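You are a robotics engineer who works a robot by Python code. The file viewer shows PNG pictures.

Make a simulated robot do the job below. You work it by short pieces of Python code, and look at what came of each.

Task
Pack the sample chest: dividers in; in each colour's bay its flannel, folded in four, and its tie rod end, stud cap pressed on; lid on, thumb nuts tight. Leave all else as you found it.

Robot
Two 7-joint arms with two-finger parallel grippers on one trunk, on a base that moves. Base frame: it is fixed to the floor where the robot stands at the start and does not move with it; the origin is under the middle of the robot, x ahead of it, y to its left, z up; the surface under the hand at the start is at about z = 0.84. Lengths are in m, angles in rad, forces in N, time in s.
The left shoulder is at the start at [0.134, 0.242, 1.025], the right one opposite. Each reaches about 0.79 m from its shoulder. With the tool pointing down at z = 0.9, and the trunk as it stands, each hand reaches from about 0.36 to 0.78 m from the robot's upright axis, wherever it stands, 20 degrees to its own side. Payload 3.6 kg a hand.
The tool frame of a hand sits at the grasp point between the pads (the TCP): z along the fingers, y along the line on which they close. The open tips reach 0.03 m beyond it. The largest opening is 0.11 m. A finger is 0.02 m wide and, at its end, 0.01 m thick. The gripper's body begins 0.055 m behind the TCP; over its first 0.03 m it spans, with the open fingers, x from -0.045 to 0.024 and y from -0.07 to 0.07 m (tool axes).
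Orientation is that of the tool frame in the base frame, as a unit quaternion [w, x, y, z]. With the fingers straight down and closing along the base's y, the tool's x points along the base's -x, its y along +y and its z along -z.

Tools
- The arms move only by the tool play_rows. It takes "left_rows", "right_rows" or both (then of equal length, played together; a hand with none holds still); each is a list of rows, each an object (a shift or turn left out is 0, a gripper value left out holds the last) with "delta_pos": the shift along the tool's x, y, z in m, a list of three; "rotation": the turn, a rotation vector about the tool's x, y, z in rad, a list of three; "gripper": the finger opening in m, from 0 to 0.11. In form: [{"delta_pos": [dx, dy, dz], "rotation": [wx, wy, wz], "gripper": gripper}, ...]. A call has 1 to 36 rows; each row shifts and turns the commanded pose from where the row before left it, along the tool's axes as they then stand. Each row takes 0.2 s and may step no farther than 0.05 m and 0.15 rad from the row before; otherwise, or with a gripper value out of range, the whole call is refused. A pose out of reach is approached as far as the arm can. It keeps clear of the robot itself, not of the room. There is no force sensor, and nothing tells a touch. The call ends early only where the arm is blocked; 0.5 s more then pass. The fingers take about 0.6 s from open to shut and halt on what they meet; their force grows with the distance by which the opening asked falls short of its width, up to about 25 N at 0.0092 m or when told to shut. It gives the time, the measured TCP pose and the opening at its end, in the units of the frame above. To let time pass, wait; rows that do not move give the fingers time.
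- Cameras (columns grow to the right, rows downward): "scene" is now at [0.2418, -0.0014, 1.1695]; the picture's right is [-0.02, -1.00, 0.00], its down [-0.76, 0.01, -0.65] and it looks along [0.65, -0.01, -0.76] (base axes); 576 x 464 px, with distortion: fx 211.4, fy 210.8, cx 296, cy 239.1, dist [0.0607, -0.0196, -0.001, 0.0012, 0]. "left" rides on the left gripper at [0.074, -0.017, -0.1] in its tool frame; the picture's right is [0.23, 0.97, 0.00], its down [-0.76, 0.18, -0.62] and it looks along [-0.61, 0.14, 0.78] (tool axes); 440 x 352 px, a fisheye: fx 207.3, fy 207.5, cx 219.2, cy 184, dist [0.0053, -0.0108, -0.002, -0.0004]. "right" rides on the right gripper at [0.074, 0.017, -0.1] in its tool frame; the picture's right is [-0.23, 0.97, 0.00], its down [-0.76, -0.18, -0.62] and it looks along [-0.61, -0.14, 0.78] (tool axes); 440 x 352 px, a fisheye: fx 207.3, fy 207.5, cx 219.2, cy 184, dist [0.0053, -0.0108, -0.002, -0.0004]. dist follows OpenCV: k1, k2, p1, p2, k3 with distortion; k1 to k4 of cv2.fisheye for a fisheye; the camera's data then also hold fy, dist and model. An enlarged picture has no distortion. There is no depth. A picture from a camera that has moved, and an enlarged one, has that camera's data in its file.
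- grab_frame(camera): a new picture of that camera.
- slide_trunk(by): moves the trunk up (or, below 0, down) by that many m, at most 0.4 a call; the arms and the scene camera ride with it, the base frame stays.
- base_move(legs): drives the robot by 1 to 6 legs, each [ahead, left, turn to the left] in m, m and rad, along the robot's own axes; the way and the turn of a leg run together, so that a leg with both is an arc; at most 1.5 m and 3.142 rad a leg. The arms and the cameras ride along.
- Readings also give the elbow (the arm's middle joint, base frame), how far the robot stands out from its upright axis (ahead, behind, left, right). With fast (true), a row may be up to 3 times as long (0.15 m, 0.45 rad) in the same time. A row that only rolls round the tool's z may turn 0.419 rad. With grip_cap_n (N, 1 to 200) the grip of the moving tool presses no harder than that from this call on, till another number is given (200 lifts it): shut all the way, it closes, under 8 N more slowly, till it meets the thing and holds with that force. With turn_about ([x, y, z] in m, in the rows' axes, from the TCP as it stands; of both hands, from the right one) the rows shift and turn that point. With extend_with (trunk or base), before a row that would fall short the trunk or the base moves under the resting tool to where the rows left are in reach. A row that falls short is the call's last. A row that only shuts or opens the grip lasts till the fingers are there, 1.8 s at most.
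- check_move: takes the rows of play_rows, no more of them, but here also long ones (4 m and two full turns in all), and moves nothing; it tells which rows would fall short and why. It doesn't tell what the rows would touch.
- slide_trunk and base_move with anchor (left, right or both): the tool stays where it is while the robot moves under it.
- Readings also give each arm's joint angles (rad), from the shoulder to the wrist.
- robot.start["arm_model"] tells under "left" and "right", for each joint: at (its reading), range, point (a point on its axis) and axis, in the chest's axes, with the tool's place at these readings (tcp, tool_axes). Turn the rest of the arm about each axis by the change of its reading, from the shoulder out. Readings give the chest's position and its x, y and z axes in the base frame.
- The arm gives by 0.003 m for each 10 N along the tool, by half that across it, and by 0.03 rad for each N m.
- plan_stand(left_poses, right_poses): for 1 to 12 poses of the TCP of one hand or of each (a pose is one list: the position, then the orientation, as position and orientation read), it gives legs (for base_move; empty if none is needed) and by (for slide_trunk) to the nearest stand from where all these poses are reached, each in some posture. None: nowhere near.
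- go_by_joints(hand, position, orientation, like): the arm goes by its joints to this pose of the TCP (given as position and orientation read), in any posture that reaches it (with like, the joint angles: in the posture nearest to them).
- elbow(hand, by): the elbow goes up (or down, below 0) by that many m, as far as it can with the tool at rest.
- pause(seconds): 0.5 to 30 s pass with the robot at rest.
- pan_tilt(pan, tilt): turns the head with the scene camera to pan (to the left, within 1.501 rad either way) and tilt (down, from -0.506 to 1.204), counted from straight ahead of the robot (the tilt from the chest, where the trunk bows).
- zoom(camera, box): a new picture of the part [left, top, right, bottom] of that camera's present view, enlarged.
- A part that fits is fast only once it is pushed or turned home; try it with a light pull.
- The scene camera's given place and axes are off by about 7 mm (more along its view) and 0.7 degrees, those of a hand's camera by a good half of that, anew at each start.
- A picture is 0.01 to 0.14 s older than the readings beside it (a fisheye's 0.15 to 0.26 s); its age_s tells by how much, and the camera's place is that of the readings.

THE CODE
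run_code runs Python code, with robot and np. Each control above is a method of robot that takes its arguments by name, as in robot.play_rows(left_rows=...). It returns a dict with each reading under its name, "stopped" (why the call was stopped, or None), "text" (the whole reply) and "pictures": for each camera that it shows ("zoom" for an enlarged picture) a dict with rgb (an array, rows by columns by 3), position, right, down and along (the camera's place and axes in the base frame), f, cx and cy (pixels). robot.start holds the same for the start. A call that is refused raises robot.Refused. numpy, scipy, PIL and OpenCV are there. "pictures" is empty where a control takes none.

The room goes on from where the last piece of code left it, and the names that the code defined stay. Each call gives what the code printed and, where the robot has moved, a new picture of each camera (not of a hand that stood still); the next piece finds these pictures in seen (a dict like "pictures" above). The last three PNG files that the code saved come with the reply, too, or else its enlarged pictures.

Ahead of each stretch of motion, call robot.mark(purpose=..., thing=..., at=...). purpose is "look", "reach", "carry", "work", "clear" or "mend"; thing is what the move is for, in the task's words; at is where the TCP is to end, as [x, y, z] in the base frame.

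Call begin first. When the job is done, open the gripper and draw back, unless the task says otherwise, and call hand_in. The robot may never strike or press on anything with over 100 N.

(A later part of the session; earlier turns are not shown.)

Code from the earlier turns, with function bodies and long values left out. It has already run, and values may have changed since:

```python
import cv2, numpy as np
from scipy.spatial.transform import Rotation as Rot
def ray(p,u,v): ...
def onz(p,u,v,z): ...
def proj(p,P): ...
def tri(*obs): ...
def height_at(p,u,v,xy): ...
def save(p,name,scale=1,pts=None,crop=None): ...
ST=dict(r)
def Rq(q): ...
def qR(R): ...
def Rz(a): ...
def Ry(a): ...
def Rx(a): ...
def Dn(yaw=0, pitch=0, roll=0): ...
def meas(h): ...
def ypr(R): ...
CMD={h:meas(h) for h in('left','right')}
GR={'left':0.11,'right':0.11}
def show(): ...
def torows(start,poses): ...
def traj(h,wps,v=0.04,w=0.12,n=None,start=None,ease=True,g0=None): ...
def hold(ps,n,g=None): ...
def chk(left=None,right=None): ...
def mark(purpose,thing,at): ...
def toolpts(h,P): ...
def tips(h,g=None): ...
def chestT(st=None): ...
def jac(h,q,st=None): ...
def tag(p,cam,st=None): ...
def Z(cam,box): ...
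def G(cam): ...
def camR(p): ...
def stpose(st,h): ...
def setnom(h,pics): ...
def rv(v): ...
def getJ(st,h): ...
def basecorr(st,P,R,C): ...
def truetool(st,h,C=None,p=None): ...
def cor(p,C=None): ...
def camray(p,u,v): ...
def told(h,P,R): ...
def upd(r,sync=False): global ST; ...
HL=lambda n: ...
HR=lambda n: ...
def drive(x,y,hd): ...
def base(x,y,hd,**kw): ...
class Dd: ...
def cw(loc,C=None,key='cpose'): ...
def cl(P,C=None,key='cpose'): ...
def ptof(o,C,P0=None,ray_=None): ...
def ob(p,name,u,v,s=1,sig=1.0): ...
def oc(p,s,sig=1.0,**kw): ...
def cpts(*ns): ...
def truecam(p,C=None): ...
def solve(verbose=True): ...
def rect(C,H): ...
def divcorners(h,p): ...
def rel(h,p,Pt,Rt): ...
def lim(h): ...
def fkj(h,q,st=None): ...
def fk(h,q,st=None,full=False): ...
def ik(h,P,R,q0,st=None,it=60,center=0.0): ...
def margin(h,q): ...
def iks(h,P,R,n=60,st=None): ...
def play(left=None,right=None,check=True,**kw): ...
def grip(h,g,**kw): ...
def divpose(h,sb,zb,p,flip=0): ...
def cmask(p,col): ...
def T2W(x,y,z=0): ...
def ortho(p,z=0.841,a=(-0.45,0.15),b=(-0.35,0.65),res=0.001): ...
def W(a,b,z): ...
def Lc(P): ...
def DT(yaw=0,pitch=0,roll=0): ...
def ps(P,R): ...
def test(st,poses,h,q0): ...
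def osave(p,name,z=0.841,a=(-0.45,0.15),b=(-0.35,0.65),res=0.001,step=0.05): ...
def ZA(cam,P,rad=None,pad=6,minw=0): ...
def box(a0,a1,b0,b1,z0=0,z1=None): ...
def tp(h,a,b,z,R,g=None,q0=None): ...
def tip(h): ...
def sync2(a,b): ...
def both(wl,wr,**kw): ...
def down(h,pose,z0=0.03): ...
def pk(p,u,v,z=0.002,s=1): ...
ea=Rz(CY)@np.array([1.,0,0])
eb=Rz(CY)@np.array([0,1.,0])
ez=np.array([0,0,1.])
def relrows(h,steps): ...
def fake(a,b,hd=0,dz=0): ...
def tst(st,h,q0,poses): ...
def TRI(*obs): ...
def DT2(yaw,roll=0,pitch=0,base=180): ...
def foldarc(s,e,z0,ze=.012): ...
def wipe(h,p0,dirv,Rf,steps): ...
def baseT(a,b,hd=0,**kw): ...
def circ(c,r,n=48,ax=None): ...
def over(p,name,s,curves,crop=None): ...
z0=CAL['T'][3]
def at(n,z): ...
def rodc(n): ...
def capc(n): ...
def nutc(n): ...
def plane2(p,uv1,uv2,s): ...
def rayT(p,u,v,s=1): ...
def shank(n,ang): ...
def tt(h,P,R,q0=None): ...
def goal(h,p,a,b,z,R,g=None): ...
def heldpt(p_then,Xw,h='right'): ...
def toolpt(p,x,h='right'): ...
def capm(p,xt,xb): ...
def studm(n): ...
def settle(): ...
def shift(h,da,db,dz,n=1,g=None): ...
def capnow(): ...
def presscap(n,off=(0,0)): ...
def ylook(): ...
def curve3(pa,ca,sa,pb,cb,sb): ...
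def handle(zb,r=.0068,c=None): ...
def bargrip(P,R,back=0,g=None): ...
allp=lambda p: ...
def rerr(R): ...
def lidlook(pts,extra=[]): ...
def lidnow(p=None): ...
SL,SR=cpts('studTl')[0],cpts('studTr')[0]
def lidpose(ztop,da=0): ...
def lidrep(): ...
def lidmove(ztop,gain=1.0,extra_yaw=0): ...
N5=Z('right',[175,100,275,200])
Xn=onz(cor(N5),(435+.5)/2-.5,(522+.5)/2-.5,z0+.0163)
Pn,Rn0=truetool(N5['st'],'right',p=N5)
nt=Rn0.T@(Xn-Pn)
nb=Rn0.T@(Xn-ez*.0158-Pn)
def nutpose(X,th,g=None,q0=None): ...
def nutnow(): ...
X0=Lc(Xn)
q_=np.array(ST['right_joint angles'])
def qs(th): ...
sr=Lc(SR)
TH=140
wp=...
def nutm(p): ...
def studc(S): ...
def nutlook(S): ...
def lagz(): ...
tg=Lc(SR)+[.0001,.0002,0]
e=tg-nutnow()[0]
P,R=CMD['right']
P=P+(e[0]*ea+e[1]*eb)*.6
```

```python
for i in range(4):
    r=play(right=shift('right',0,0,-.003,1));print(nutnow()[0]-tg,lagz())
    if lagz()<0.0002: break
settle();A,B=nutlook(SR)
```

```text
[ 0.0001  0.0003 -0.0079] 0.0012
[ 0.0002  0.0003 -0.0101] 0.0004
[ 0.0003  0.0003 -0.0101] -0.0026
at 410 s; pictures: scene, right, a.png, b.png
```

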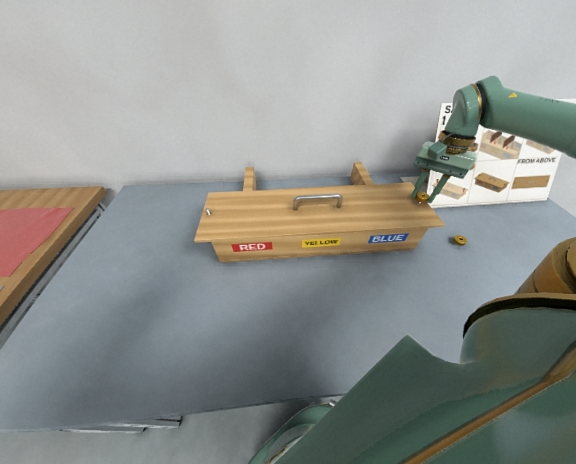

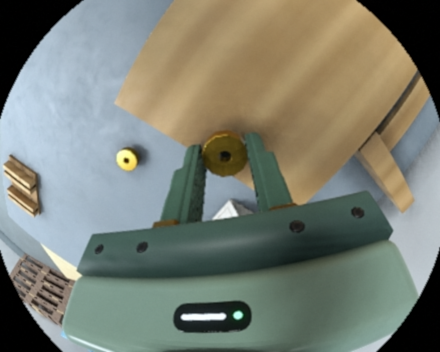

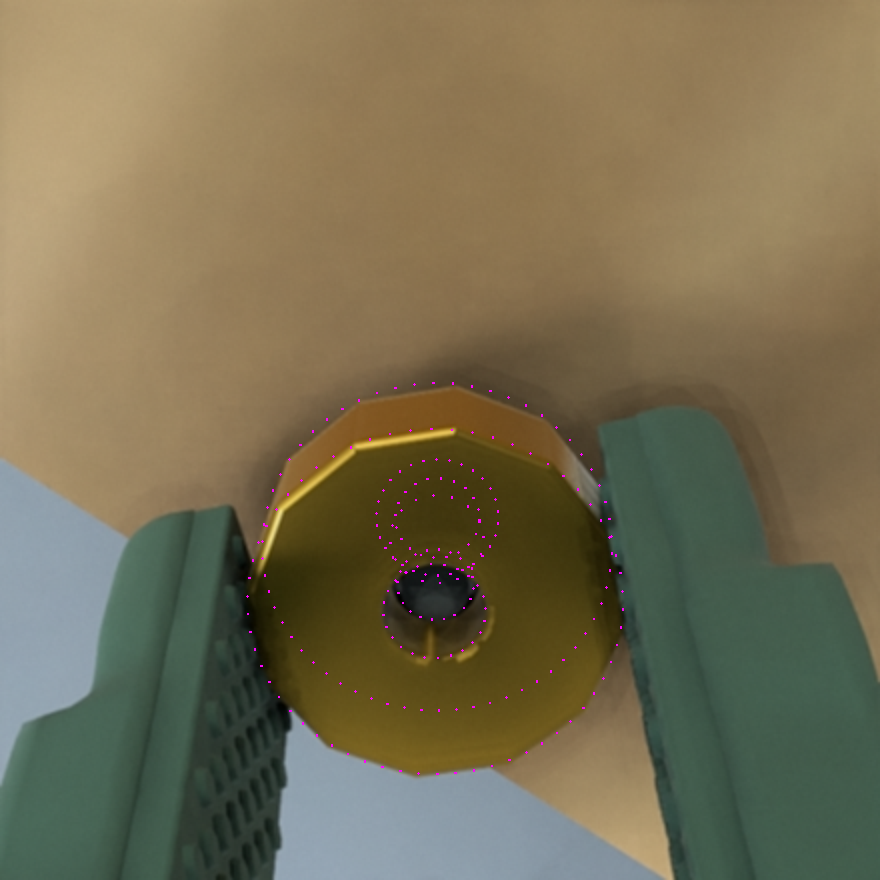

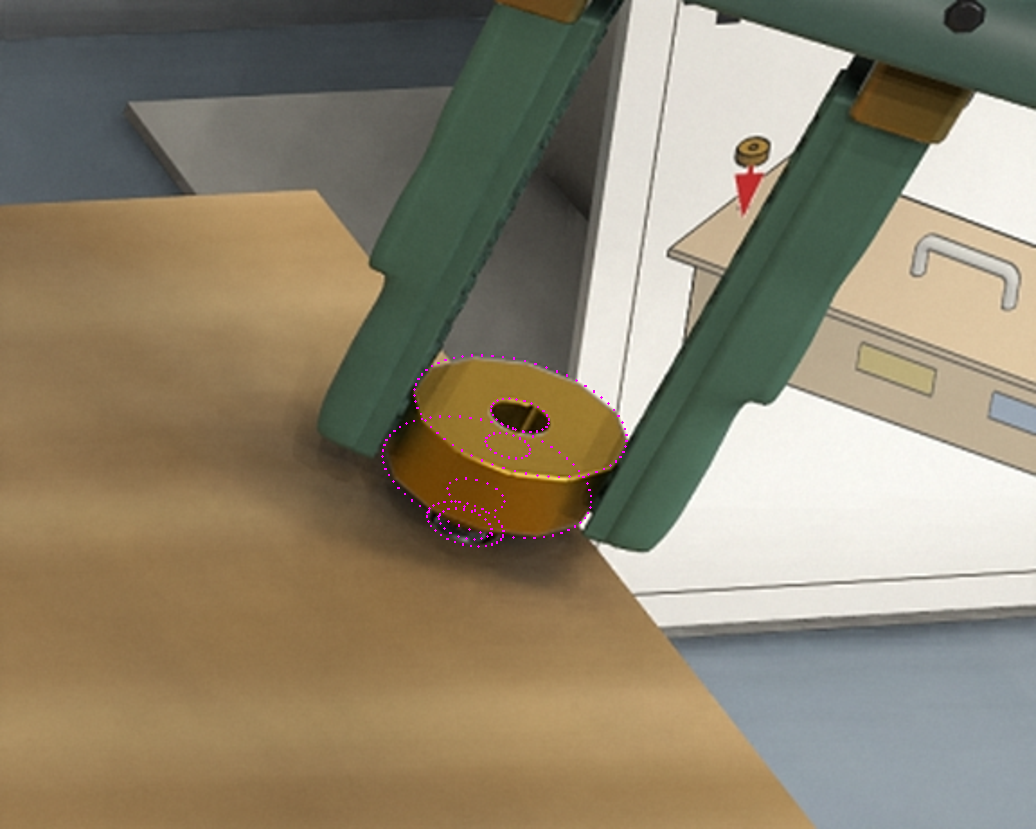

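```python
def yawlag():
    v=Rot.from_matrix(CMD['right'][1]@meas('right')[1].T).as_rotvec();return round(float(np.degrees(v[2])),2)
def thnow():
    P,R=truetool(ST,'right');return np.degrees(Rot.from_matrix(R@Rn0.T).as_rotvec()[2])
AX=nutnow()[0].copy();OFF=np.array([.0008,.0012,0]);print(AX,thnow(),CMD['right'][0]-meas('right')[0])
def stroke(th0,th1,zc0,zc1,step=8.):
    n=int(np.ceil(abs(th1-th0)/step));out=[];q=np.array(ST['right_joint angles']);q7=q[6]
    for i in range(1,n+1):
        th=th0+(th1-th0)*i/n;q[6]=q7-np.radians(th-th0)
        P,R,g=nutpose(W(AX[0],AX[1],zc0+(zc1-zc0)*i/n),th,None,q.copy());out.append((P+OFF,R,None))
    return out
def rep(): 
    x,tl=nutnow();print('th %.1f nut'%thnow(),(x-AX).round(4),'z %.4f tilt %.2f lagz'%(x[2],tl),lagz(),'yawlag',yawlag(),'open',ST['right_opening'],'q7',ST['right_joint angles'][6])
TH=140.
r=play(right=stroke(TH,TH-72,AX[2]-.0012,AX[2]-.002));TH-=72;rep()
```

```text
[-0.0003 -0.2884  0.1016] 139.95355908145183 [ 0.0013  0.0012 -0.0026]
th 68.2 nut [-0.0001 -0.0002 -0.0004] z 0.1012 tilt 0.42 lagz -0.0017 yawlag -0.21 open 0.0304 q7 -1.299
at 412 s; pictures: scene, right
```

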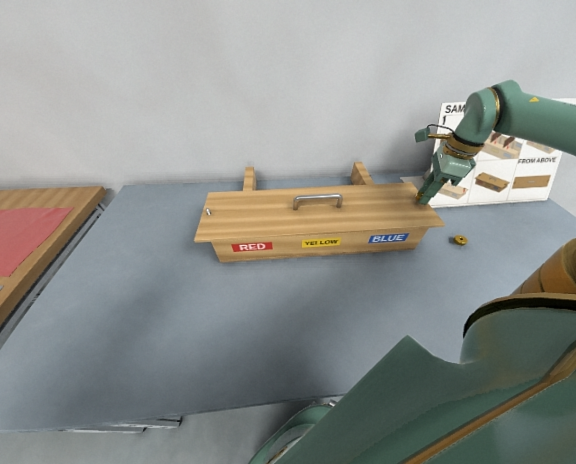

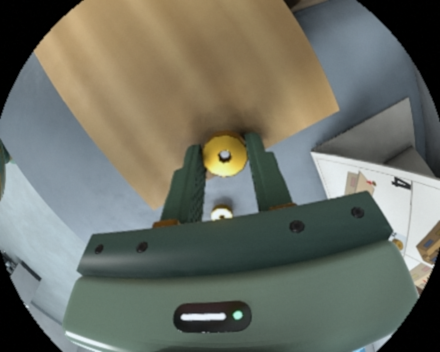

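```python
r=play(right=stroke(TH,TH-112,AX[2]-.002,AX[2]-.0025));TH-=112;rep()
if abs(yawlag())<1.2:
    t=stroke(TH,TH-104,AX[2]-.0025,AX[2]-.003);chk(None,t)
    r=play(right=t);TH-=104;rep()
settle();A,B=nutlook(SR);print(ST["right joints allow a turn about the tool's z of"])
```

```text
th -43.8 nut [-0.0002 -0.0004 -0.001 ] z 0.1006 tilt 0.24 lagz -0.0018 yawlag -0.18 open 0.0304 q7 0.77
every row is in reach
th -147.9 nut [-0.0003 -0.     -0.0013] z 0.1003 tilt 0.27 lagz -0.0017 yawlag -0.09 open 0.0304 q7 2.398
[0.524, -5.411]
at 418 s; pictures: scene, right, a.png, b.png
```

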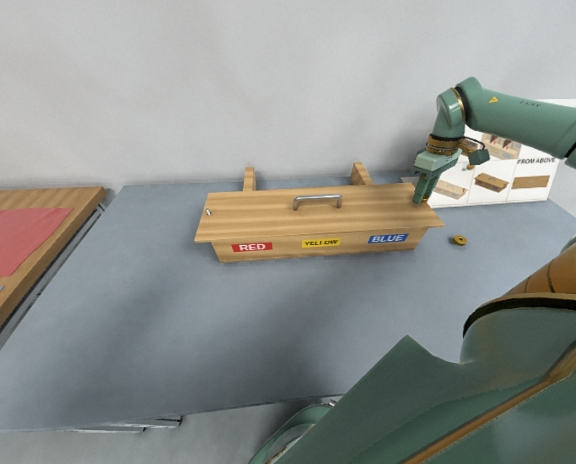

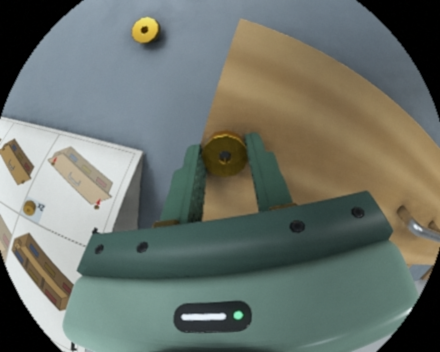

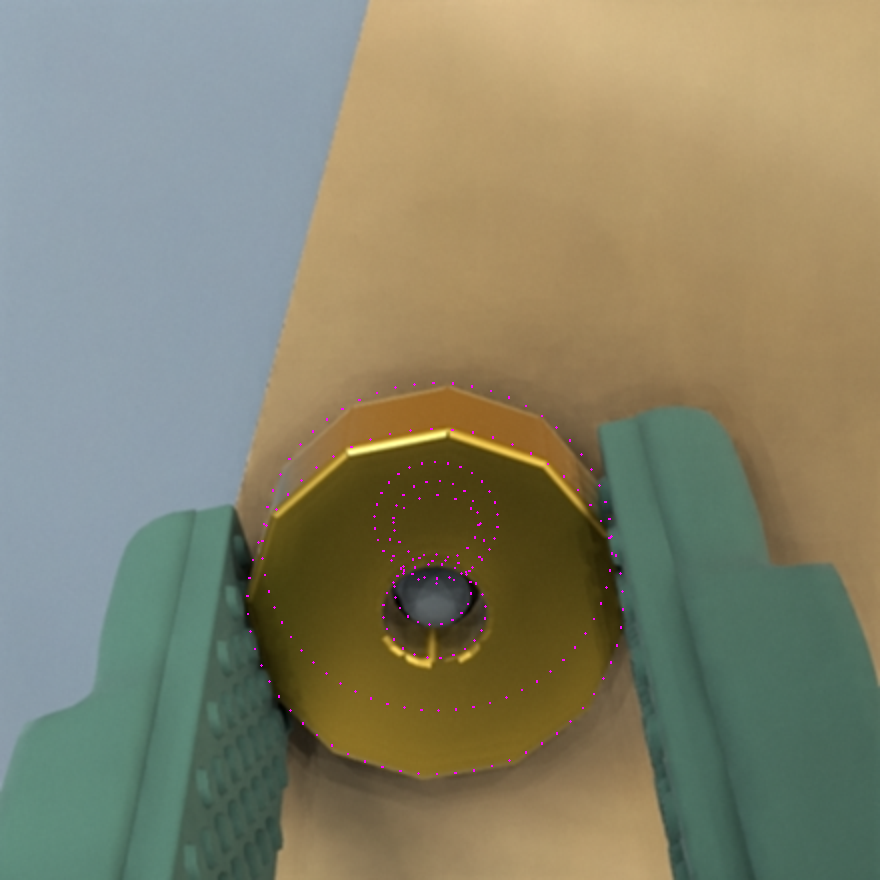

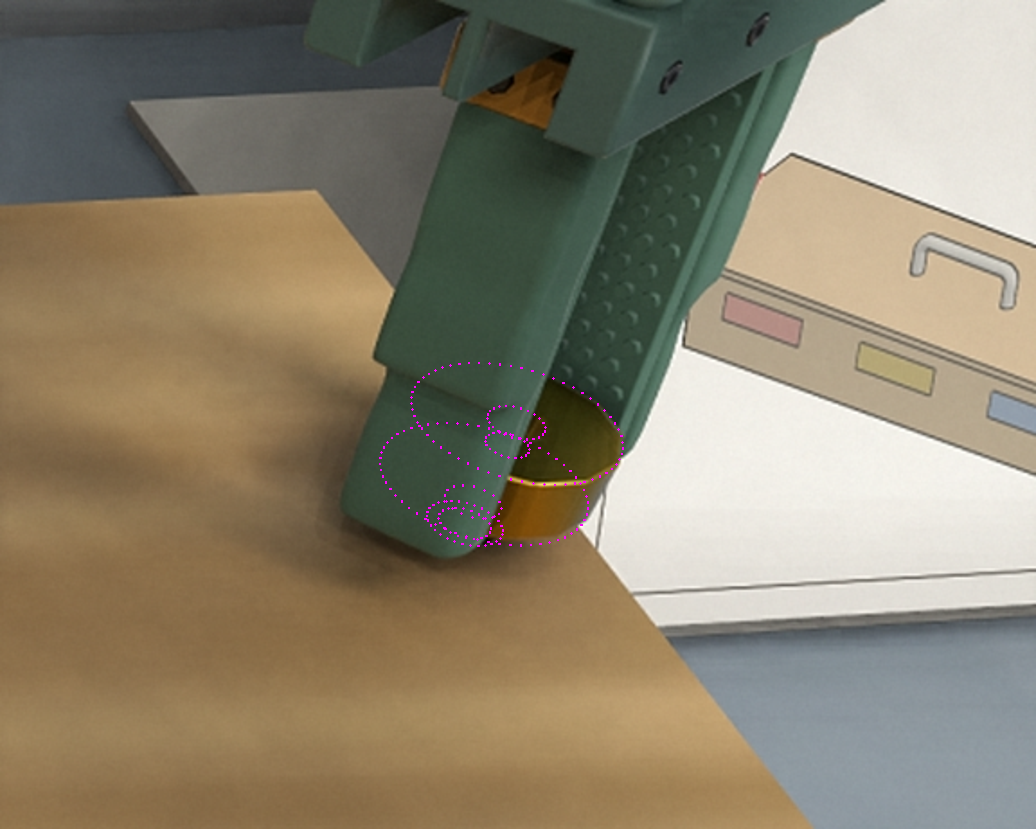

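```python
AX=nutnow()[0].copy();print(AX)
P_,R_=truetool(ST,'right');Y0=np.degrees(np.arctan2(-R_[:,1]@ea,R_[:,1]@eb));print('yaw now',Y0)
def rollrows(deg,step=0.41,g=None,start=None):
    P,R=start or CMD['right'];n=int(np.ceil(abs(np.radians(deg))/step));w=np.ones(n+1);w[0]=w[-1]=.5
    s=np.cumsum(w)/w.sum()
    return [(P,R@rv([0,0,np.radians(deg)*k]),g) for k in s]   # deg>0 : clockwise from above
def vpose(yaw,ztip,g=None):
    q=np.array(ST['right_joint angles']);P,R,_=tp('right',AX[0],AX[1],ztip,DT(yaw),g,q);return (P+OFF*.8,R,g)
t=[(CMD['right'][0]+ez*.0017,CMD['right'][1],g) for g in(.038,.044)]
v1=vpose(Y0-2,AX[2]+.0047,.044)
t+=traj('right',[v1],start=t[-1][:2],g0=.044,w=.06,ease=False)
t+=rollrows(-300,start=t[-1][:2]);chk(None,t)
r=play(right=t);show();print(tip('right')-AX,ST["right joints allow a turn about the tool's z of"])
settle();A=Z('right',[175,90,275,190]);save(A,'a.png',2)
```

```text
[-0.0005 -0.2885  0.1003]
yaw now 30.00446966353717
every row is in reach
left [0.1455 1.0427 1.0405] ypr [-54.8  -0.    0.3] open 0.0298 cmd-meas [-0.0004  0.0015 -0.0006] q [1.934, 1.155, -1.597, 2.227, 2.402, -2.018, 0.178]
right [0.6197 0.3004 0.9714] ypr [-26.2  -0.4  -0.4] open 0.0443 cmd-meas [0.001  0.0015 0.0005] q [1.372, 1.714, -1.304, 1.637, -2.086, 1.798, -2.704]
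t 422.5 base [-0.0101, 0.592, 0.616] trunk [-0.29, 0.473] stopped None
[-0.0002 -0.0004  0.0046] [5.76, -0.175]
at 423 s; pictures: scene, right, a.png
```

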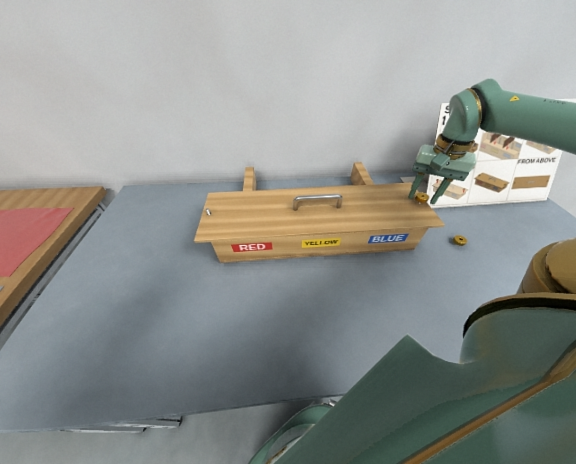

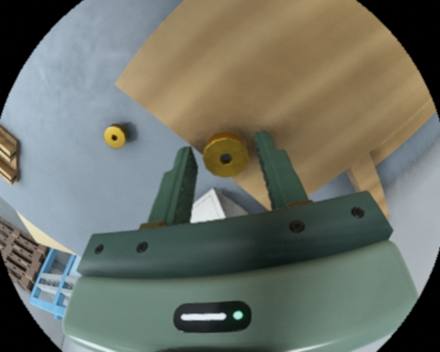

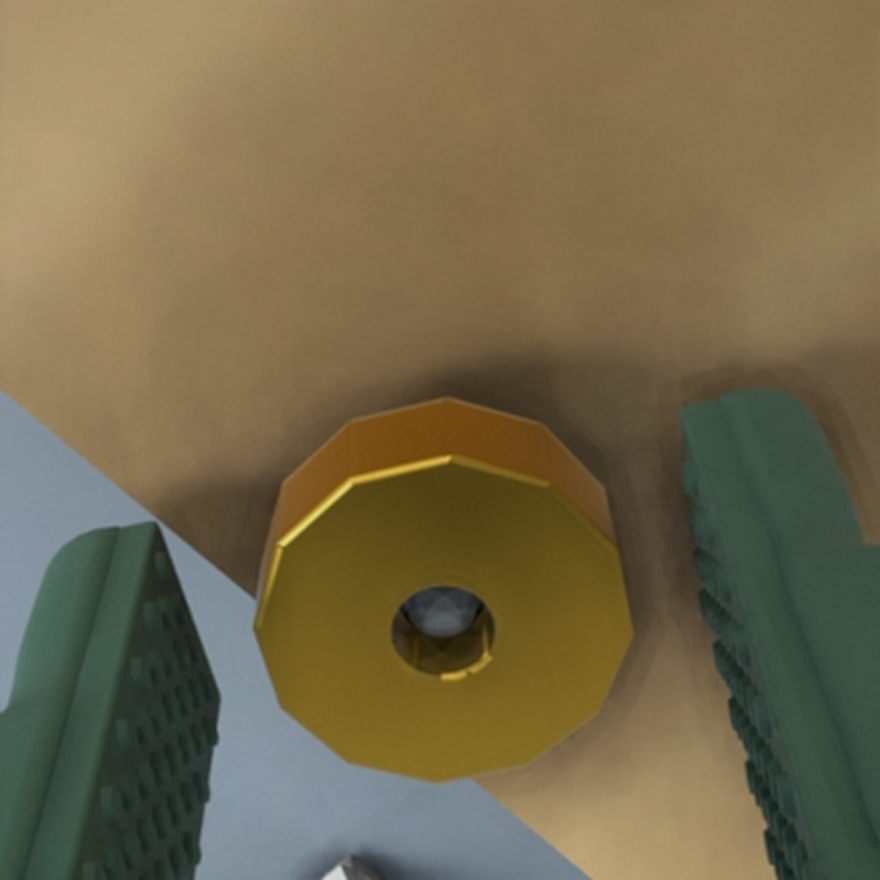

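```python
import inspect
print(tip('right'), AX, OFF, GR)
print({k:v for k,v in ST.items() if k not in ('pictures','text','arm_model')})
```

```text
[-0.0007 -0.2889  0.1049] [-0.0005 -0.2885  0.1003] [0.0008 0.0012 0.    ] {'left': 0.03, 'right': 0.044}
{'stopped': None, 't': 423.0, 'left_position': [0.1455, 1.0427, 1.0405], 'left_orientation': [0.001, 0.46, 0.888, 0.002], 'left_opening': 0.0298, 'left_joint angles': [1.934, 1.154, -1.597, 2.227, 2.402, -2.018, 0.178], 'left_elbow': [-0.126, 1.144, 1.204], 'right_position': [0.6197, 0.3004, 0.9714], 'right_orientation': [-0.004, 0.228, 0.974, -0.003], 'right_opening': 0.0443, 'right_joint angles': [1.372, 1.714, -1.306, 1.637, -2.086, 1.799, -2.698], 'right_elbow': [0.3611, 0.177, 1.1859], 'trunk travel left (down, up)': [-0.29, 0.473], 'robot x, y, heading': [-0.0101, 0.592, 0.616], 'stands out': [0.44, 0.3, 0.58, 0.66], 'chest position': [0.0348, 0.626, 1.1762], 'chest axes': [[0.8054, 0.5714, -0.1573], [-0.5786, 0.8156, 0.0001], [0.1284, 0.091, 0.9875]], 'head pan, tilt': [-0.618, 0.85], "right joints allow a turn about the tool's z of": [5.76, -0.175], "left joints allow a turn about the tool's z of": [3.84, -3.142], 'bid': 5, 'right hand out of reach, approached as far as the arm can': 'row 8 (row 8: joint 7 at its end (1 is at the shoulder); short by 0.027 m and 0.017 rad)', 'the right hand was carried 0.016 m aside': '', 'Jright': array([[ 0.1647, -0.0899,  0.1856, -0.1408, -0.0981, -0.1645,  0.0001],
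       [ 0.1168, -0.4595,  0.1149,  0.269 ,  0.162 ,  0.0029, -0.    ],
       [ 0.2692,  0.1262,  0.3148, -0.0151,  0.0006,  0.0018, -0.    ],
       [ 0.5786, -0.2844,  0.4636,  0.055 ,  0.8517,  0.0099, -0.0103],
       [-0.8156, -0.2017, -0.8846,  0.0847,  0.5161,  0.8642, -0.0031],
       [-0.0001, -0.9372,  0.0497,  0.9949, -0.0909, -0.5029, -0.9999]])}
at 423 s; pictures: none, as the robot has not moved
```

```python
def screwrows(deg,dz,step=0.30):
    r=rollrows(deg,step);n=len(r);w=np.ones(n);w[0]=w[-1]=.5;s=np.cumsum(w)/w.sum()
    return [(P+ez*dz*k,R,g) for (P,R,g),k in zip(r,s)]
def rep2(s=''): print(s,'tip',tip('right').round(4),'lagz',lagz(),'yawlag',yawlag(),'open',ST['right_opening'],'range',ST["right joints allow a turn about the tool's z of"],'t',ST['t'])
mark('work','thumb nut',CMD['right'][0]-ez*.002)
P,R=CMD['right'];rep2('start')
play(right=[(P,R,.03),(P,R,0.),(P,R,0.)],check=False);rep2('shut')
play(right=screwrows(165,-.0015),check=False);rep2('165')
```

```text
start tip [-0.0007 -0.2889  0.1049] lagz 0.0005 yawlag -0.27 open 0.0443 range [5.76, -0.175] t 423.0
shut tip [-0.0009 -0.2884  0.1047] lagz 0.0008 yawlag -0.27 open 0.0304 range [5.76, -0.175] t 424.2
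165 tip [ 0.0001 -0.2888  0.1038] lagz -0.0 yawlag -0.37 open 0.0304 range [2.793, -3.142] t 426.8
at 427 s; pictures: scene, right
```

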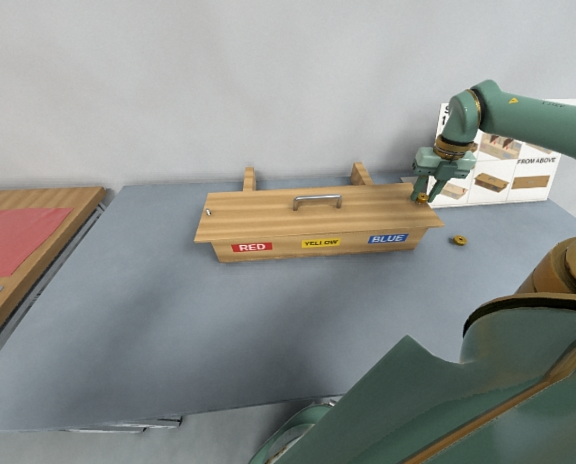

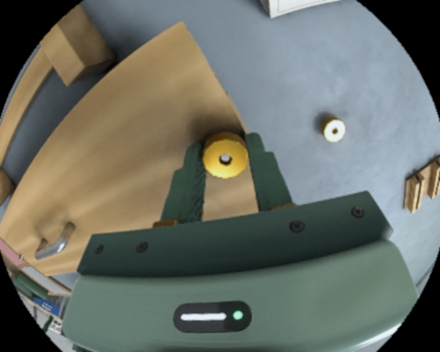

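```python
play(right=screwrows(155,-.0008),check=False);rep2('320')
A=ZA('scene',[SR+ez*.03,SR-ez*.03],minw=60);save(A,'a.png')
```

```text
320 tip [-0.001  -0.2888  0.1032] lagz -0.0003 yawlag 0.05 open 0.0304 range [0.175, -5.76] t 429.4
at 429 s; pictures: scene, right, a.png
```

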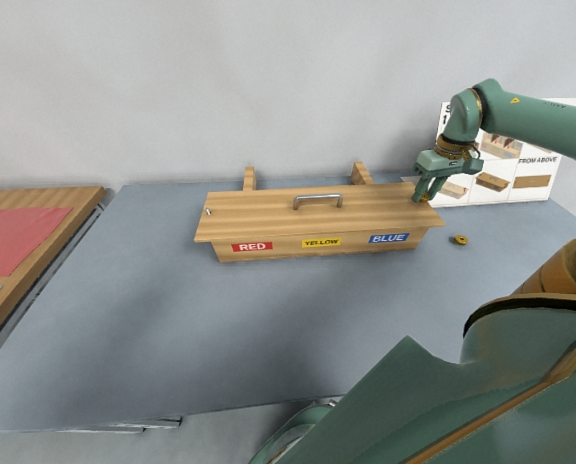

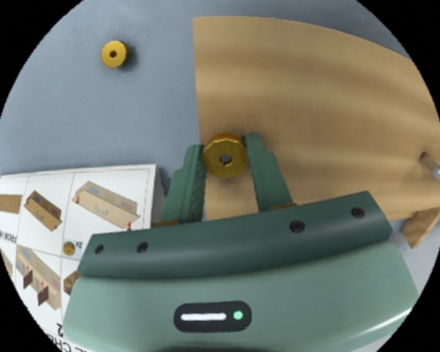

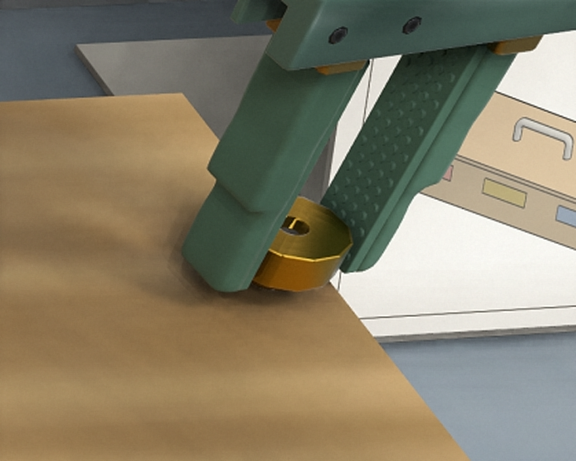

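```python
def regrip(deg=327,dz=0.):
    P,R=CMD['right']
    rows=[(P,R,.044)]+[(p+ez*dz,r,g) for p,r,g in rollrows(-deg,.41)]
    P,R=rows[-1][:2]
    play(right=rows+[(P,R,.03),(P,R,0.),(P,R,0.)],check=False)
mark('work','thumb nut',CMD['right'][0]-ez*.0015)
regrip();rep2('shut')
play(right=screwrows(200,-.0009),check=False);rep2('200')
```

```text
shut tip [-0.0007 -0.2887  0.1026] lagz 0.0007 yawlag -0.28 open 0.0304 range [5.76, -0.175] t 434.1
200 tip [-0.0008 -0.2886  0.1018] lagz 0.0003 yawlag -0.11 open 0.0304 range [2.269, -3.665] t 437.1
at 437 s; pictures: scene, right
```

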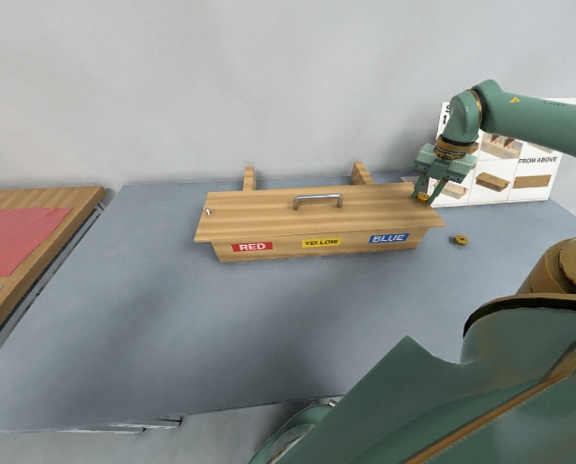

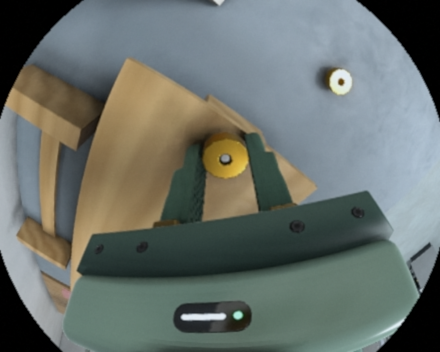

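```python
play(right=screwrows(125,-.0005),check=False);rep2('325')
A=ZA('scene',[SR+ez*.02,SR-ez*.03],minw=40);save(A,'a.png')
```

```text
325 tip [-0.0004 -0.2888  0.1013] lagz 0.0003 yawlag 0.32 open 0.0304 range [0.175, -5.76] t 439.2
at 439 s; pictures: scene, right, a.png
```

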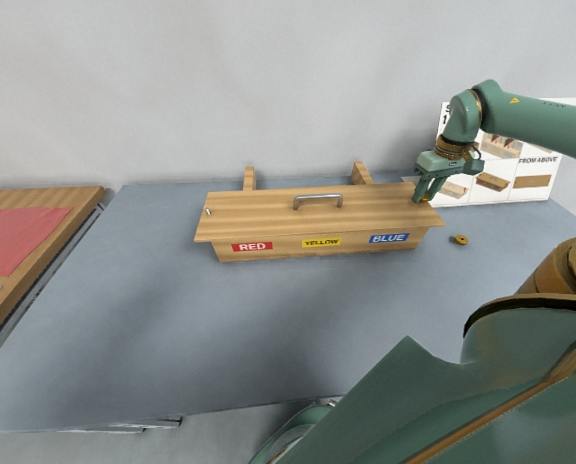

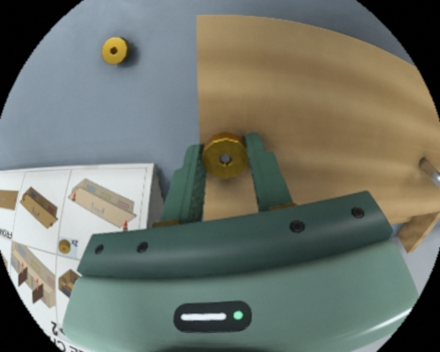

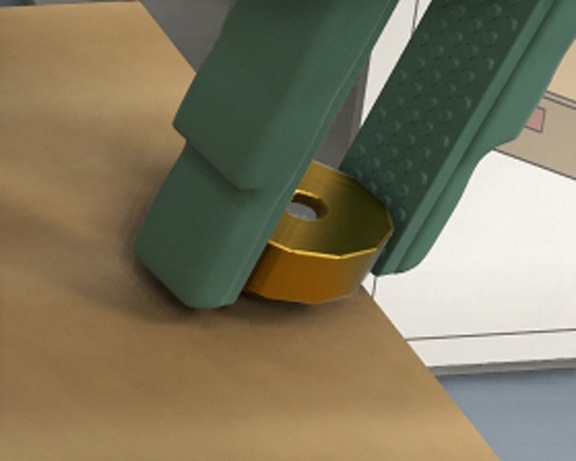

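```python
mark('work','thumb nut',CMD['right'][0]-ez*.0012)
regrip();rep2('shut')
play(right=screwrows(165,-.0007,.28),check=False);rep2('165')
```

```text
shut tip [-0.001  -0.2883  0.101 ] lagz 0.0008 yawlag -0.6 open 0.0307 range [5.76, -0.175] t 443.9
165 tip [-0.0006 -0.2885  0.1005] lagz 0.0006 yawlag 0.01 open 0.0304 range [2.967, -2.967] t 446.7
at 447 s; pictures: scene, right
```

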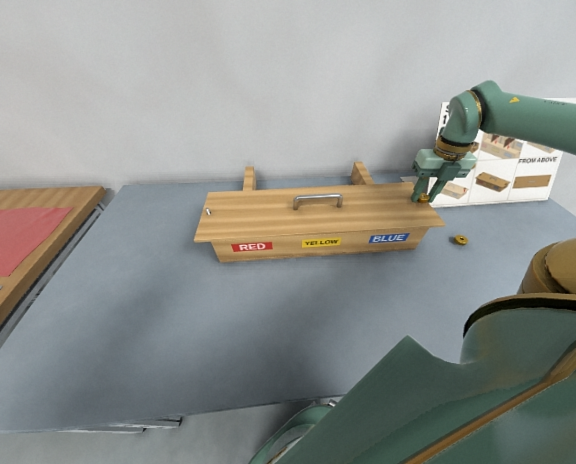

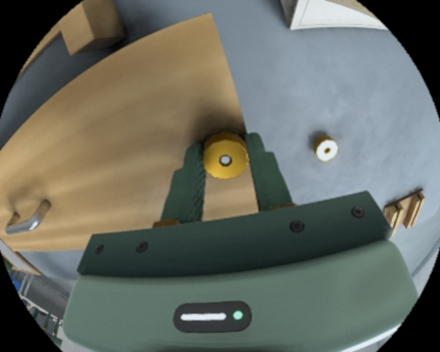

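```python
for k in range(2):
    play(right=screwrows(80,-.0003,.25),check=False);rep2(str(k))
    if yawlag()<-.9 or ST['right_opening']>.0309: break
A=ZA('scene',[SR+ez*.02,SR-ez*.03],minw=40);save(A,'a.png')
```

```text
0 tip [-0.0005 -0.2889  0.0999] lagz 0.0008 yawlag 0.08 open 0.0304 range [1.571, -4.363] t 448.4
1 tip [-0.0007 -0.2888  0.0996] lagz 0.0007 yawlag -0.0 open 0.0304 range [0.175, -5.76] t 450.1
at 450 s; pictures: scene, right, a.png
```

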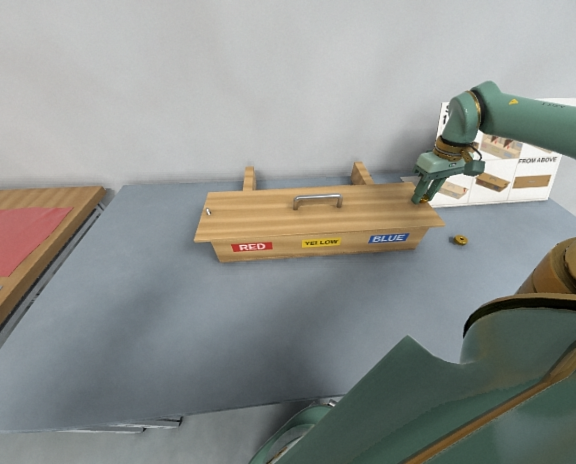

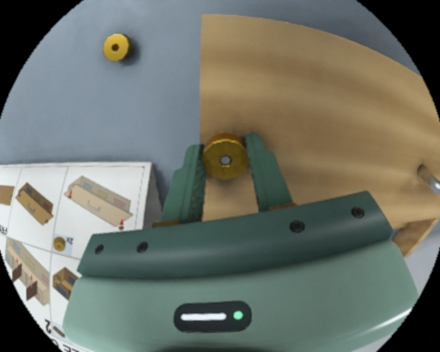

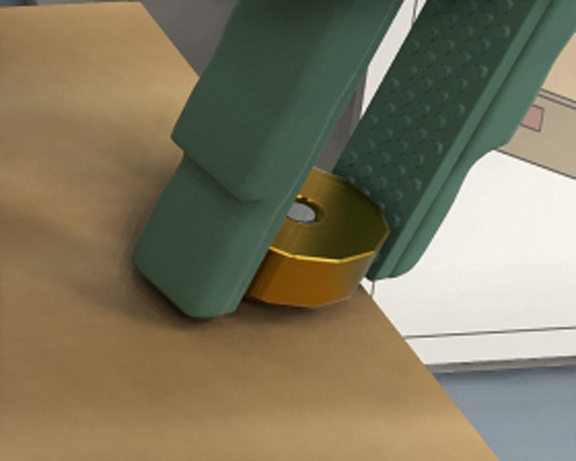

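```python
mark('work','thumb nut',CMD['right'][0])
regrip(dz=.0003);rep2('shut')
for k in range(4):
    play(right=screwrows(70,-.0002,.2),check=False);rep2(str(k))
    if yawlag()<-.8 or ST['right_opening']>.0309: break
A=ZA('scene',[SR+ez*.02,SR-ez*.03],minw=40);save(A,'a.png');B=Z('right',[185,115,265,195]);save(B,'b.png')
```

```text
shut tip [-0.0004 -0.2887  0.0998] lagz 0.0011 yawlag -0.56 open 0.0307 range [5.934, 0.0] t 455.2
0 tip [-0.0007 -0.2889  0.0996] lagz 0.001 yawlag -0.24 open 0.0307 range [4.712, -1.222] t 457.2
1 tip [-0.0008 -0.2889  0.0993] lagz 0.0011 yawlag -0.44 open 0.0307 range [3.491, -2.443] t 459.1
2 tip [-0.0008 -0.2886  0.0992] lagz 0.0009 yawlag -0.34 open 0.031 range [2.269, -3.665] t 461.6
at 462 s; pictures: scene, right, a.png, b.png
```

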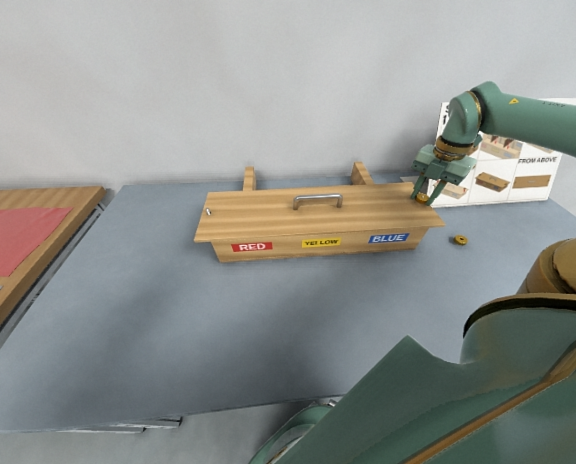

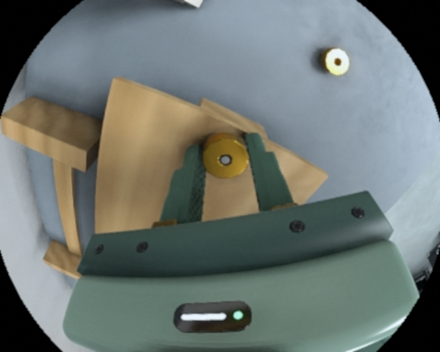

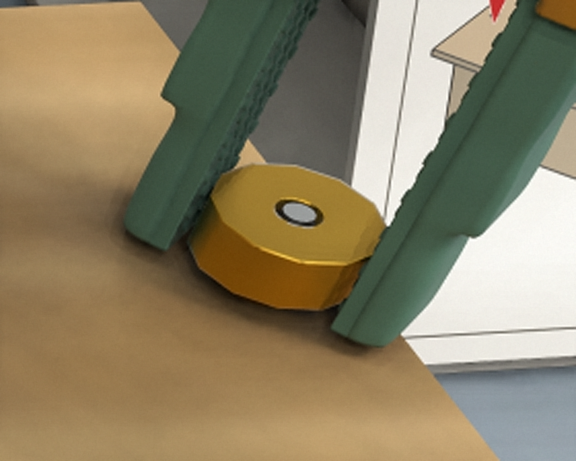

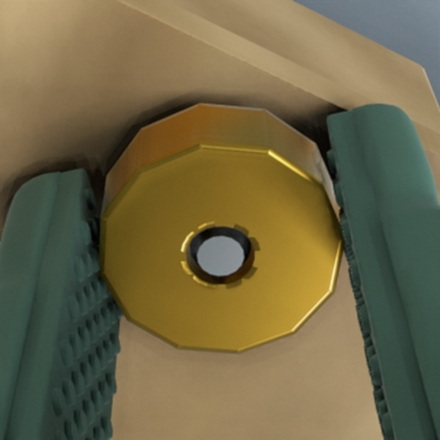

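```python
A0=ZA('scene',[SR+ez*.012,SR-ez*.02],minw=30)
play(right=screwrows(15,0,.1),check=False);rep2('15');settle();rep2()
A1=ZA('scene',[SR+ez*.012,SR-ez*.02],minw=30);B=Z('right',[185,115,265,195])
from PIL import Image
Image.fromarray(np.hstack([A0['rgb'],A1['rgb']])).save('a.png');save(B,'b.png')
```

```text
15 tip [-0.0008 -0.2887  0.1001] lagz -0.0 yawlag -0.21 open 0.0307 range [1.92, -4.014] t 462.7
 tip [-0.0007 -0.2887  0.1001] lagz -0.0 yawlag -0.21 open 0.0304 range [1.92, -4.014] t 463.2
at 463 s; pictures: scene, right, a.png, b.png
```

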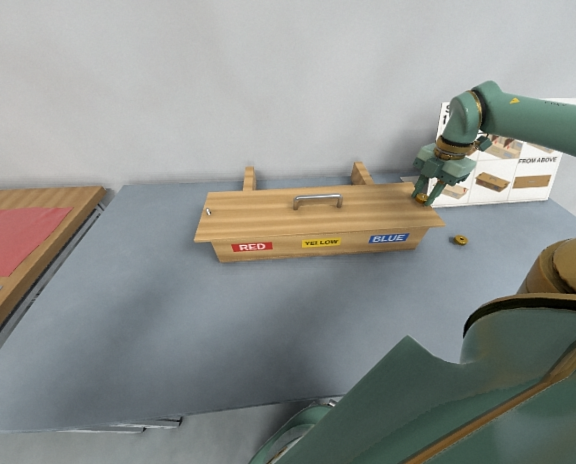

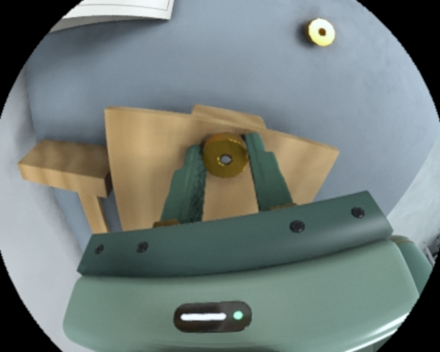

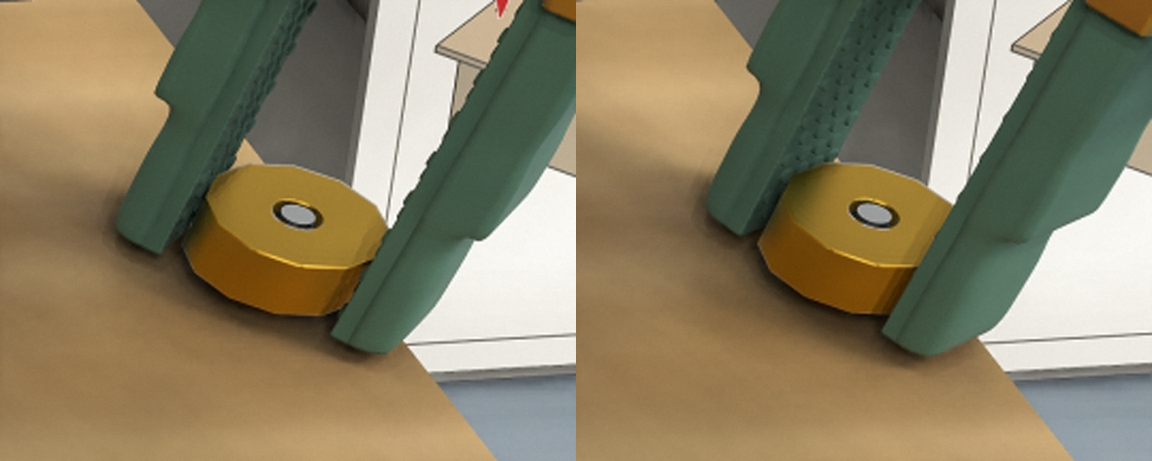

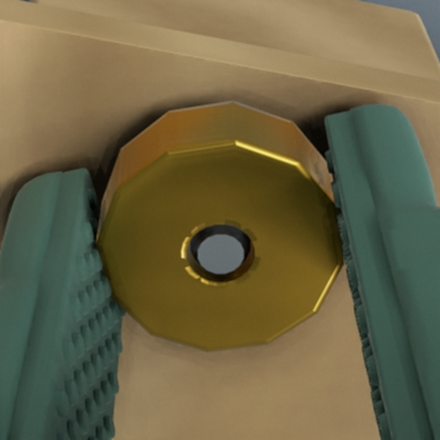

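```python
play(right=[(p,r,0.) for p,r,g in screwrows(22,0,.07)],check=False,grip_cap_n=200);rep2('22');settle();rep2()
A2=ZA('scene',[SR+ez*.012,SR-ez*.02],minw=30);B=Z('right',[185,115,265,195])
Image.fromarray(np.hstack([A1['rgb'],A2['rgb']])).save('a.png');save(B,'b.png')
```

```text
22 tip [-0.0008 -0.2887  0.1004] lagz -0.0004 yawlag -0.33 open 0.0313 range [1.571, -4.363] t 464.8
 tip [-0.0008 -0.2888  0.1004] lagz -0.0004 yawlag -0.16 open 0.0313 range [1.571, -4.363] t 465.3
at 465 s; pictures: scene, right, a.png, b.png
```

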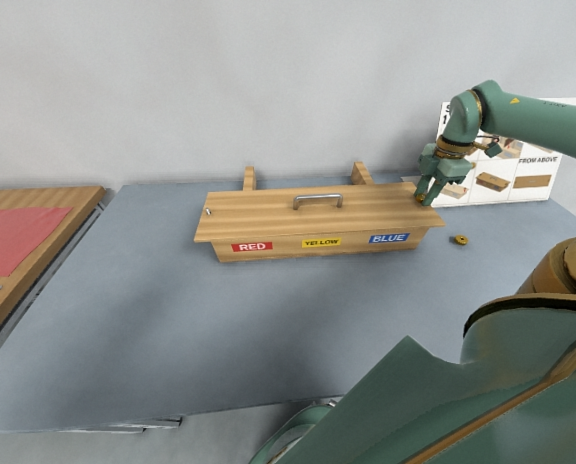

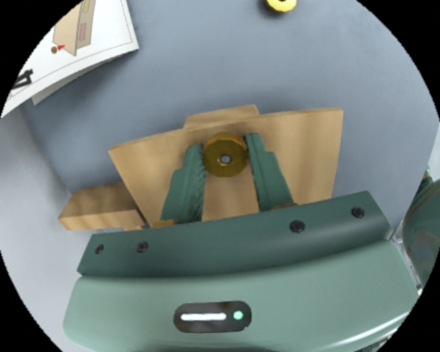

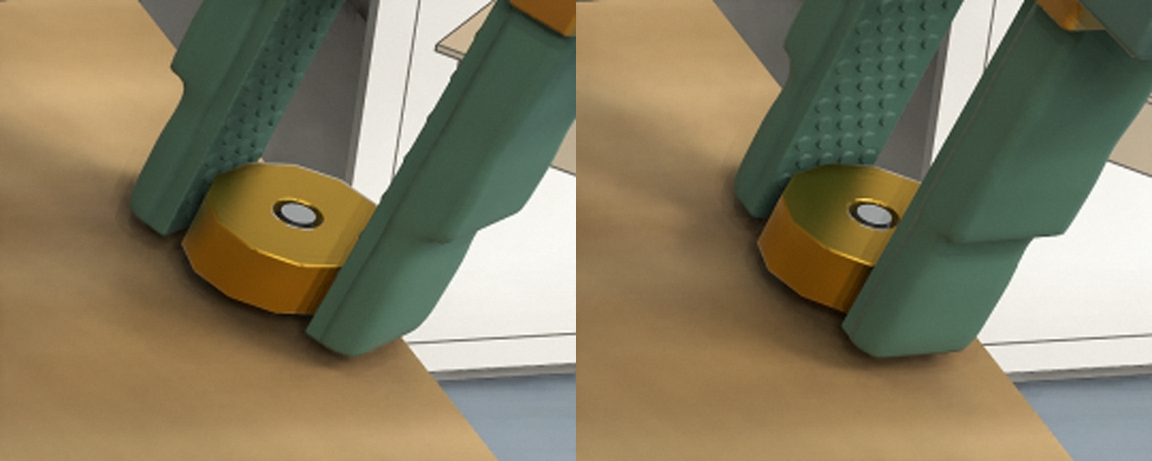

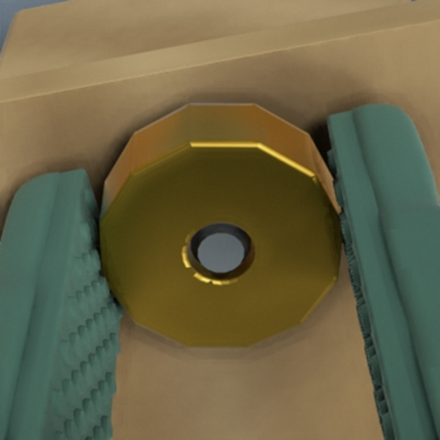

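```python
R=CMD['right'][1]
def yawof(R): return float(np.degrees(Rot.from_matrix(R@DT(0).T).as_rotvec()[2]))
print('yaw',yawof(R),ST['right_joint angles'], 'cam dir',(R[:,0]@ea).round(2),(R[:,0]@eb).round(2))
N=ZA('scene',[W(-.0794,-.4048,.03),W(-.0794,-.4048,-.01)],minw=36);over(N,'a.png',1.5,nutc('nut1'))
```

```text
yaw 92.01700644663435 [1.51, 1.716, -1.426, 1.644, -2.112, 1.815, 1.414] cam dir 0.04 -1.0
at 465 s; pictures: a.png
```

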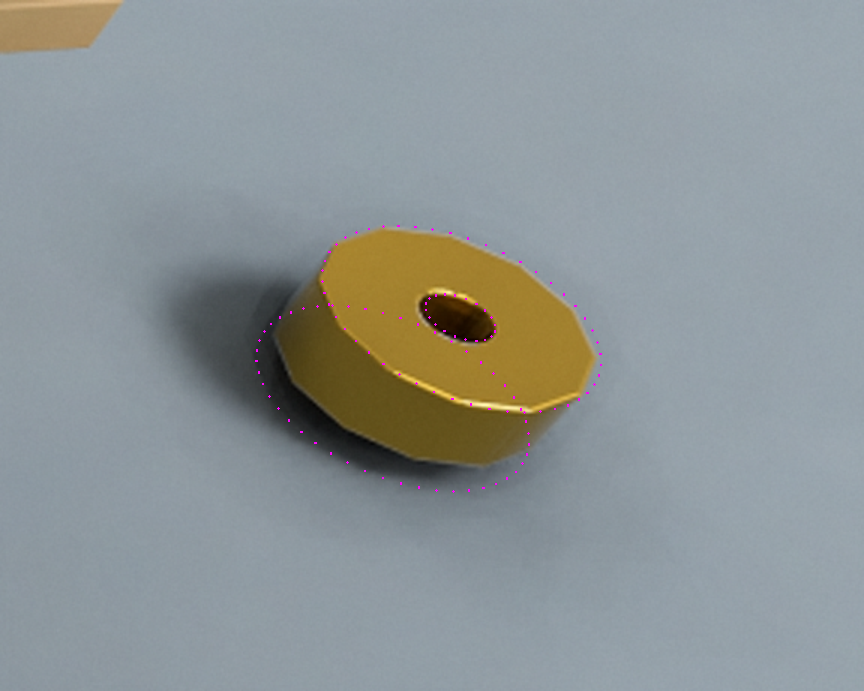

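```python
c=[(383,228),(450,235),(521,266),(573,310),(596,357),(579,396),(530,412),(460,402),(391,371),(339,324),(320,278),(335,243)]
X=np.array([Lc(onz(cor(N),u/1.5,v/1.5,z0+.0160)) for u,v in c]);C=X.mean(0);print(C.round(4),np.linalg.norm((X-C)[:,:2],axis=1).round(4))
an=np.degrees(np.arctan2(X[:,1]-C[1],X[:,0]-C[0]));ph=np.degrees(np.angle(np.exp(12j*np.radians(an)).mean()))/12;print('corner phase',ph)
for yw in (0,90,180):
    R=DT(yw);print(yw,'y',(R[:,1]@ea).round(2),(R[:,1]@eb).round(2),'x',(R[:,0]@ea).round(2),(R[:,0]@eb).round(2))
```

```text
[-0.0793 -0.4044  0.016 ] [0.0158 0.0159 0.0159 0.0159 0.016  0.016  0.016  0.0158 0.0158 0.0157 0.0157 0.0159]
corner phase -0.2611202152950162
0 y 0.0 1.0 x -1.0 -0.0
90 y -1.0 0.0 x -0.0 -1.0
180 y -0.0 -1.0 x 1.0 -0.0
at 465 s; pictures: none, as the robot has not moved
```

```python
sl=Lc(SL);print(sl)
q=np.array(ST['right_joint angles'])
def ikT(a,b,z,yw,q):
    R=DT(yw);P,R_,_=tp('right',a,b,z,R,None,q);return ik('right',P,R_,q,it=120,center=0.1)
q1=q.copy()
for yw in (105,135,165,195):
    q1,e=ikT(-.0793,-.4044,.0055,yw,q1);print('nut',yw,q1.round(2),round(e,4))
q2=q1.copy()
for k in np.linspace(0,1,8):
    q2,e=ikT(-.0793*(1-k),-.4044+k*(.2873+.4044),.16,195+k*160,q2);print(round(k,2),q2.round(2),round(e,4))
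q2,e=ikT(sl[0],sl[1],.107,355,q2);print(q2.round(2),e)
print(robot.start['arm_model']['right'] if not isinstance(robot.start['arm_model']['right'],dict) else {k:v for k,v in robot.start['arm_model']['right'].items()})
```

```text
[-0.0003  0.2873  0.1117]
nut 105 [ 1.44  1.95 -1.77  1.61 -1.84  1.31  1.09] 0.0
nut 135 [ 1.41  1.94 -1.75  1.61 -1.82  1.29  0.57] 0.0
nut 165 [ 1.37  1.94 -1.73  1.61 -1.8   1.28  0.05] 0.0
nut 195 [ 1.34  1.94 -1.72  1.61 -1.78  1.26 -0.47] 0.0
0.0 [ 1.23  2.09 -1.22  1.65 -1.89  1.77 -0.69] 0.0
0.14 [ 1.18  1.99 -1.09  1.88 -1.94  1.8  -0.77] 0.0
0.29 [ 1.09  1.78 -0.88  1.99 -2.06  1.93 -0.9 ] 0.0
0.43 [ 1.09  1.4  -0.7   2.   -2.41  2.31 -1.23] 0.0
0.57 [ 1.38  1.1  -0.98  1.89 -2.56  2.43 -1.52] 0.0
0.71 [ 1.58  0.82 -1.22  1.68 -2.5   2.32 -1.76] 0.0
0.86 [ 1.7   0.52 -1.36  1.35 -2.42  2.2  -2.09] 0.0
1.0 [ 1.78  0.13 -1.47  0.77 -2.32  2.08 -2.59] 0.0
[ 1.68  0.14 -1.46  0.8  -2.34  1.97 -2.53] 3.5037272371874353e-06
{'at': [2.51101, 0.94946, -1.60239, 1.97222, -1.93365, 2.36736, -2.93477], 'range': [[-1.15192, 2.96706], [-0.40143, 2.56563], [-2.56563, 2.56563], [0.03491, 2.51327], [-2.86234, 2.86234], [-2.86234, 2.86234], [-3.00197, 3.00197]], 'point': [[0.0192, -0.1737, 0.0001], [0.0192, -0.2417, 0.0001], [0.0513, -0.3178, 0.0441], [0.1409, -0.4784, 0.1655], [0.1863, -0.415, 0.2226], [0.251, -0.2478, 0.3016], [0.2684, -0.2484, 0.2494]], 'axis': [[0.0, -1.0, 0.0], [0.8081, 0.0, -0.5891], [0.3429, -0.8131, 0.4704], [-0.7925, 0.0184, 0.6096], [0.3302, 0.8533, 0.4035], [-0.0063, 0.843, -0.5379], [0.3173, -0.0094, -0.9483]], 'slides': [False, False, False, False, False, False, False], 'tcp': [0.3112, -0.2496, 0.1214], 'tool_axes': [[-0.9483, 0.0015, -0.3173], [0.0044, 1.0, -0.0085], [0.3173, -0.0094, -0.9483]]}
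at 465 s; pictures: none, as the robot has not moved
```

```python
N1=np.array([-.0793,-.4044])
P,R=CMD['right']
up=[(P,R,.046),(P+ez*.008,R,.046)]
mark('clear','thumb nut',P+ez*.03)
q=np.array(ST['right_joint angles']);qn=ikT(N1[0],N1[1],.03,195,q1)[0]
wps=[(P+ez*.028,R@rv([0,0,-.08]),.046),tp('right',-.05,-.365,.125,DT(140),.046,qn),tp('right',N1[0],N1[1],.07,DT(183),.046,qn),tp('right',N1[0],N1[1],.028,DT(195),.046,qn)]
tr=traj('right',wps,v=.04,w=.14,start=(P+ez*.008,R),g0=.046)
print(len(tr));chk(right=(up+tr)[:36])
for p,r,g in tr: print(Lc(p+.03*r[:,2]).round(3),round(yawof(r)))
```

```text
14
every row is in reach
[-0.003 -0.287  0.125] 96
[-0.006 -0.292  0.125] 104
[-0.015 -0.306  0.124] 112
[-0.026 -0.324  0.124] 120
[-0.039 -0.343  0.123] 128
[-0.049 -0.359  0.122] 136
[-0.057 -0.369  0.12 ] 144
[-0.064 -0.379  0.115] 152
[-0.071 -0.389  0.107] 160
[-0.078 -0.396  0.095] 168
[-0.082 -0.402  0.081] 176
[-0.084 -0.403  0.065] -177
[-0.084 -0.403  0.039] -169
[-0.084 -0.403  0.025] -165
at 465 s; pictures: scene
```

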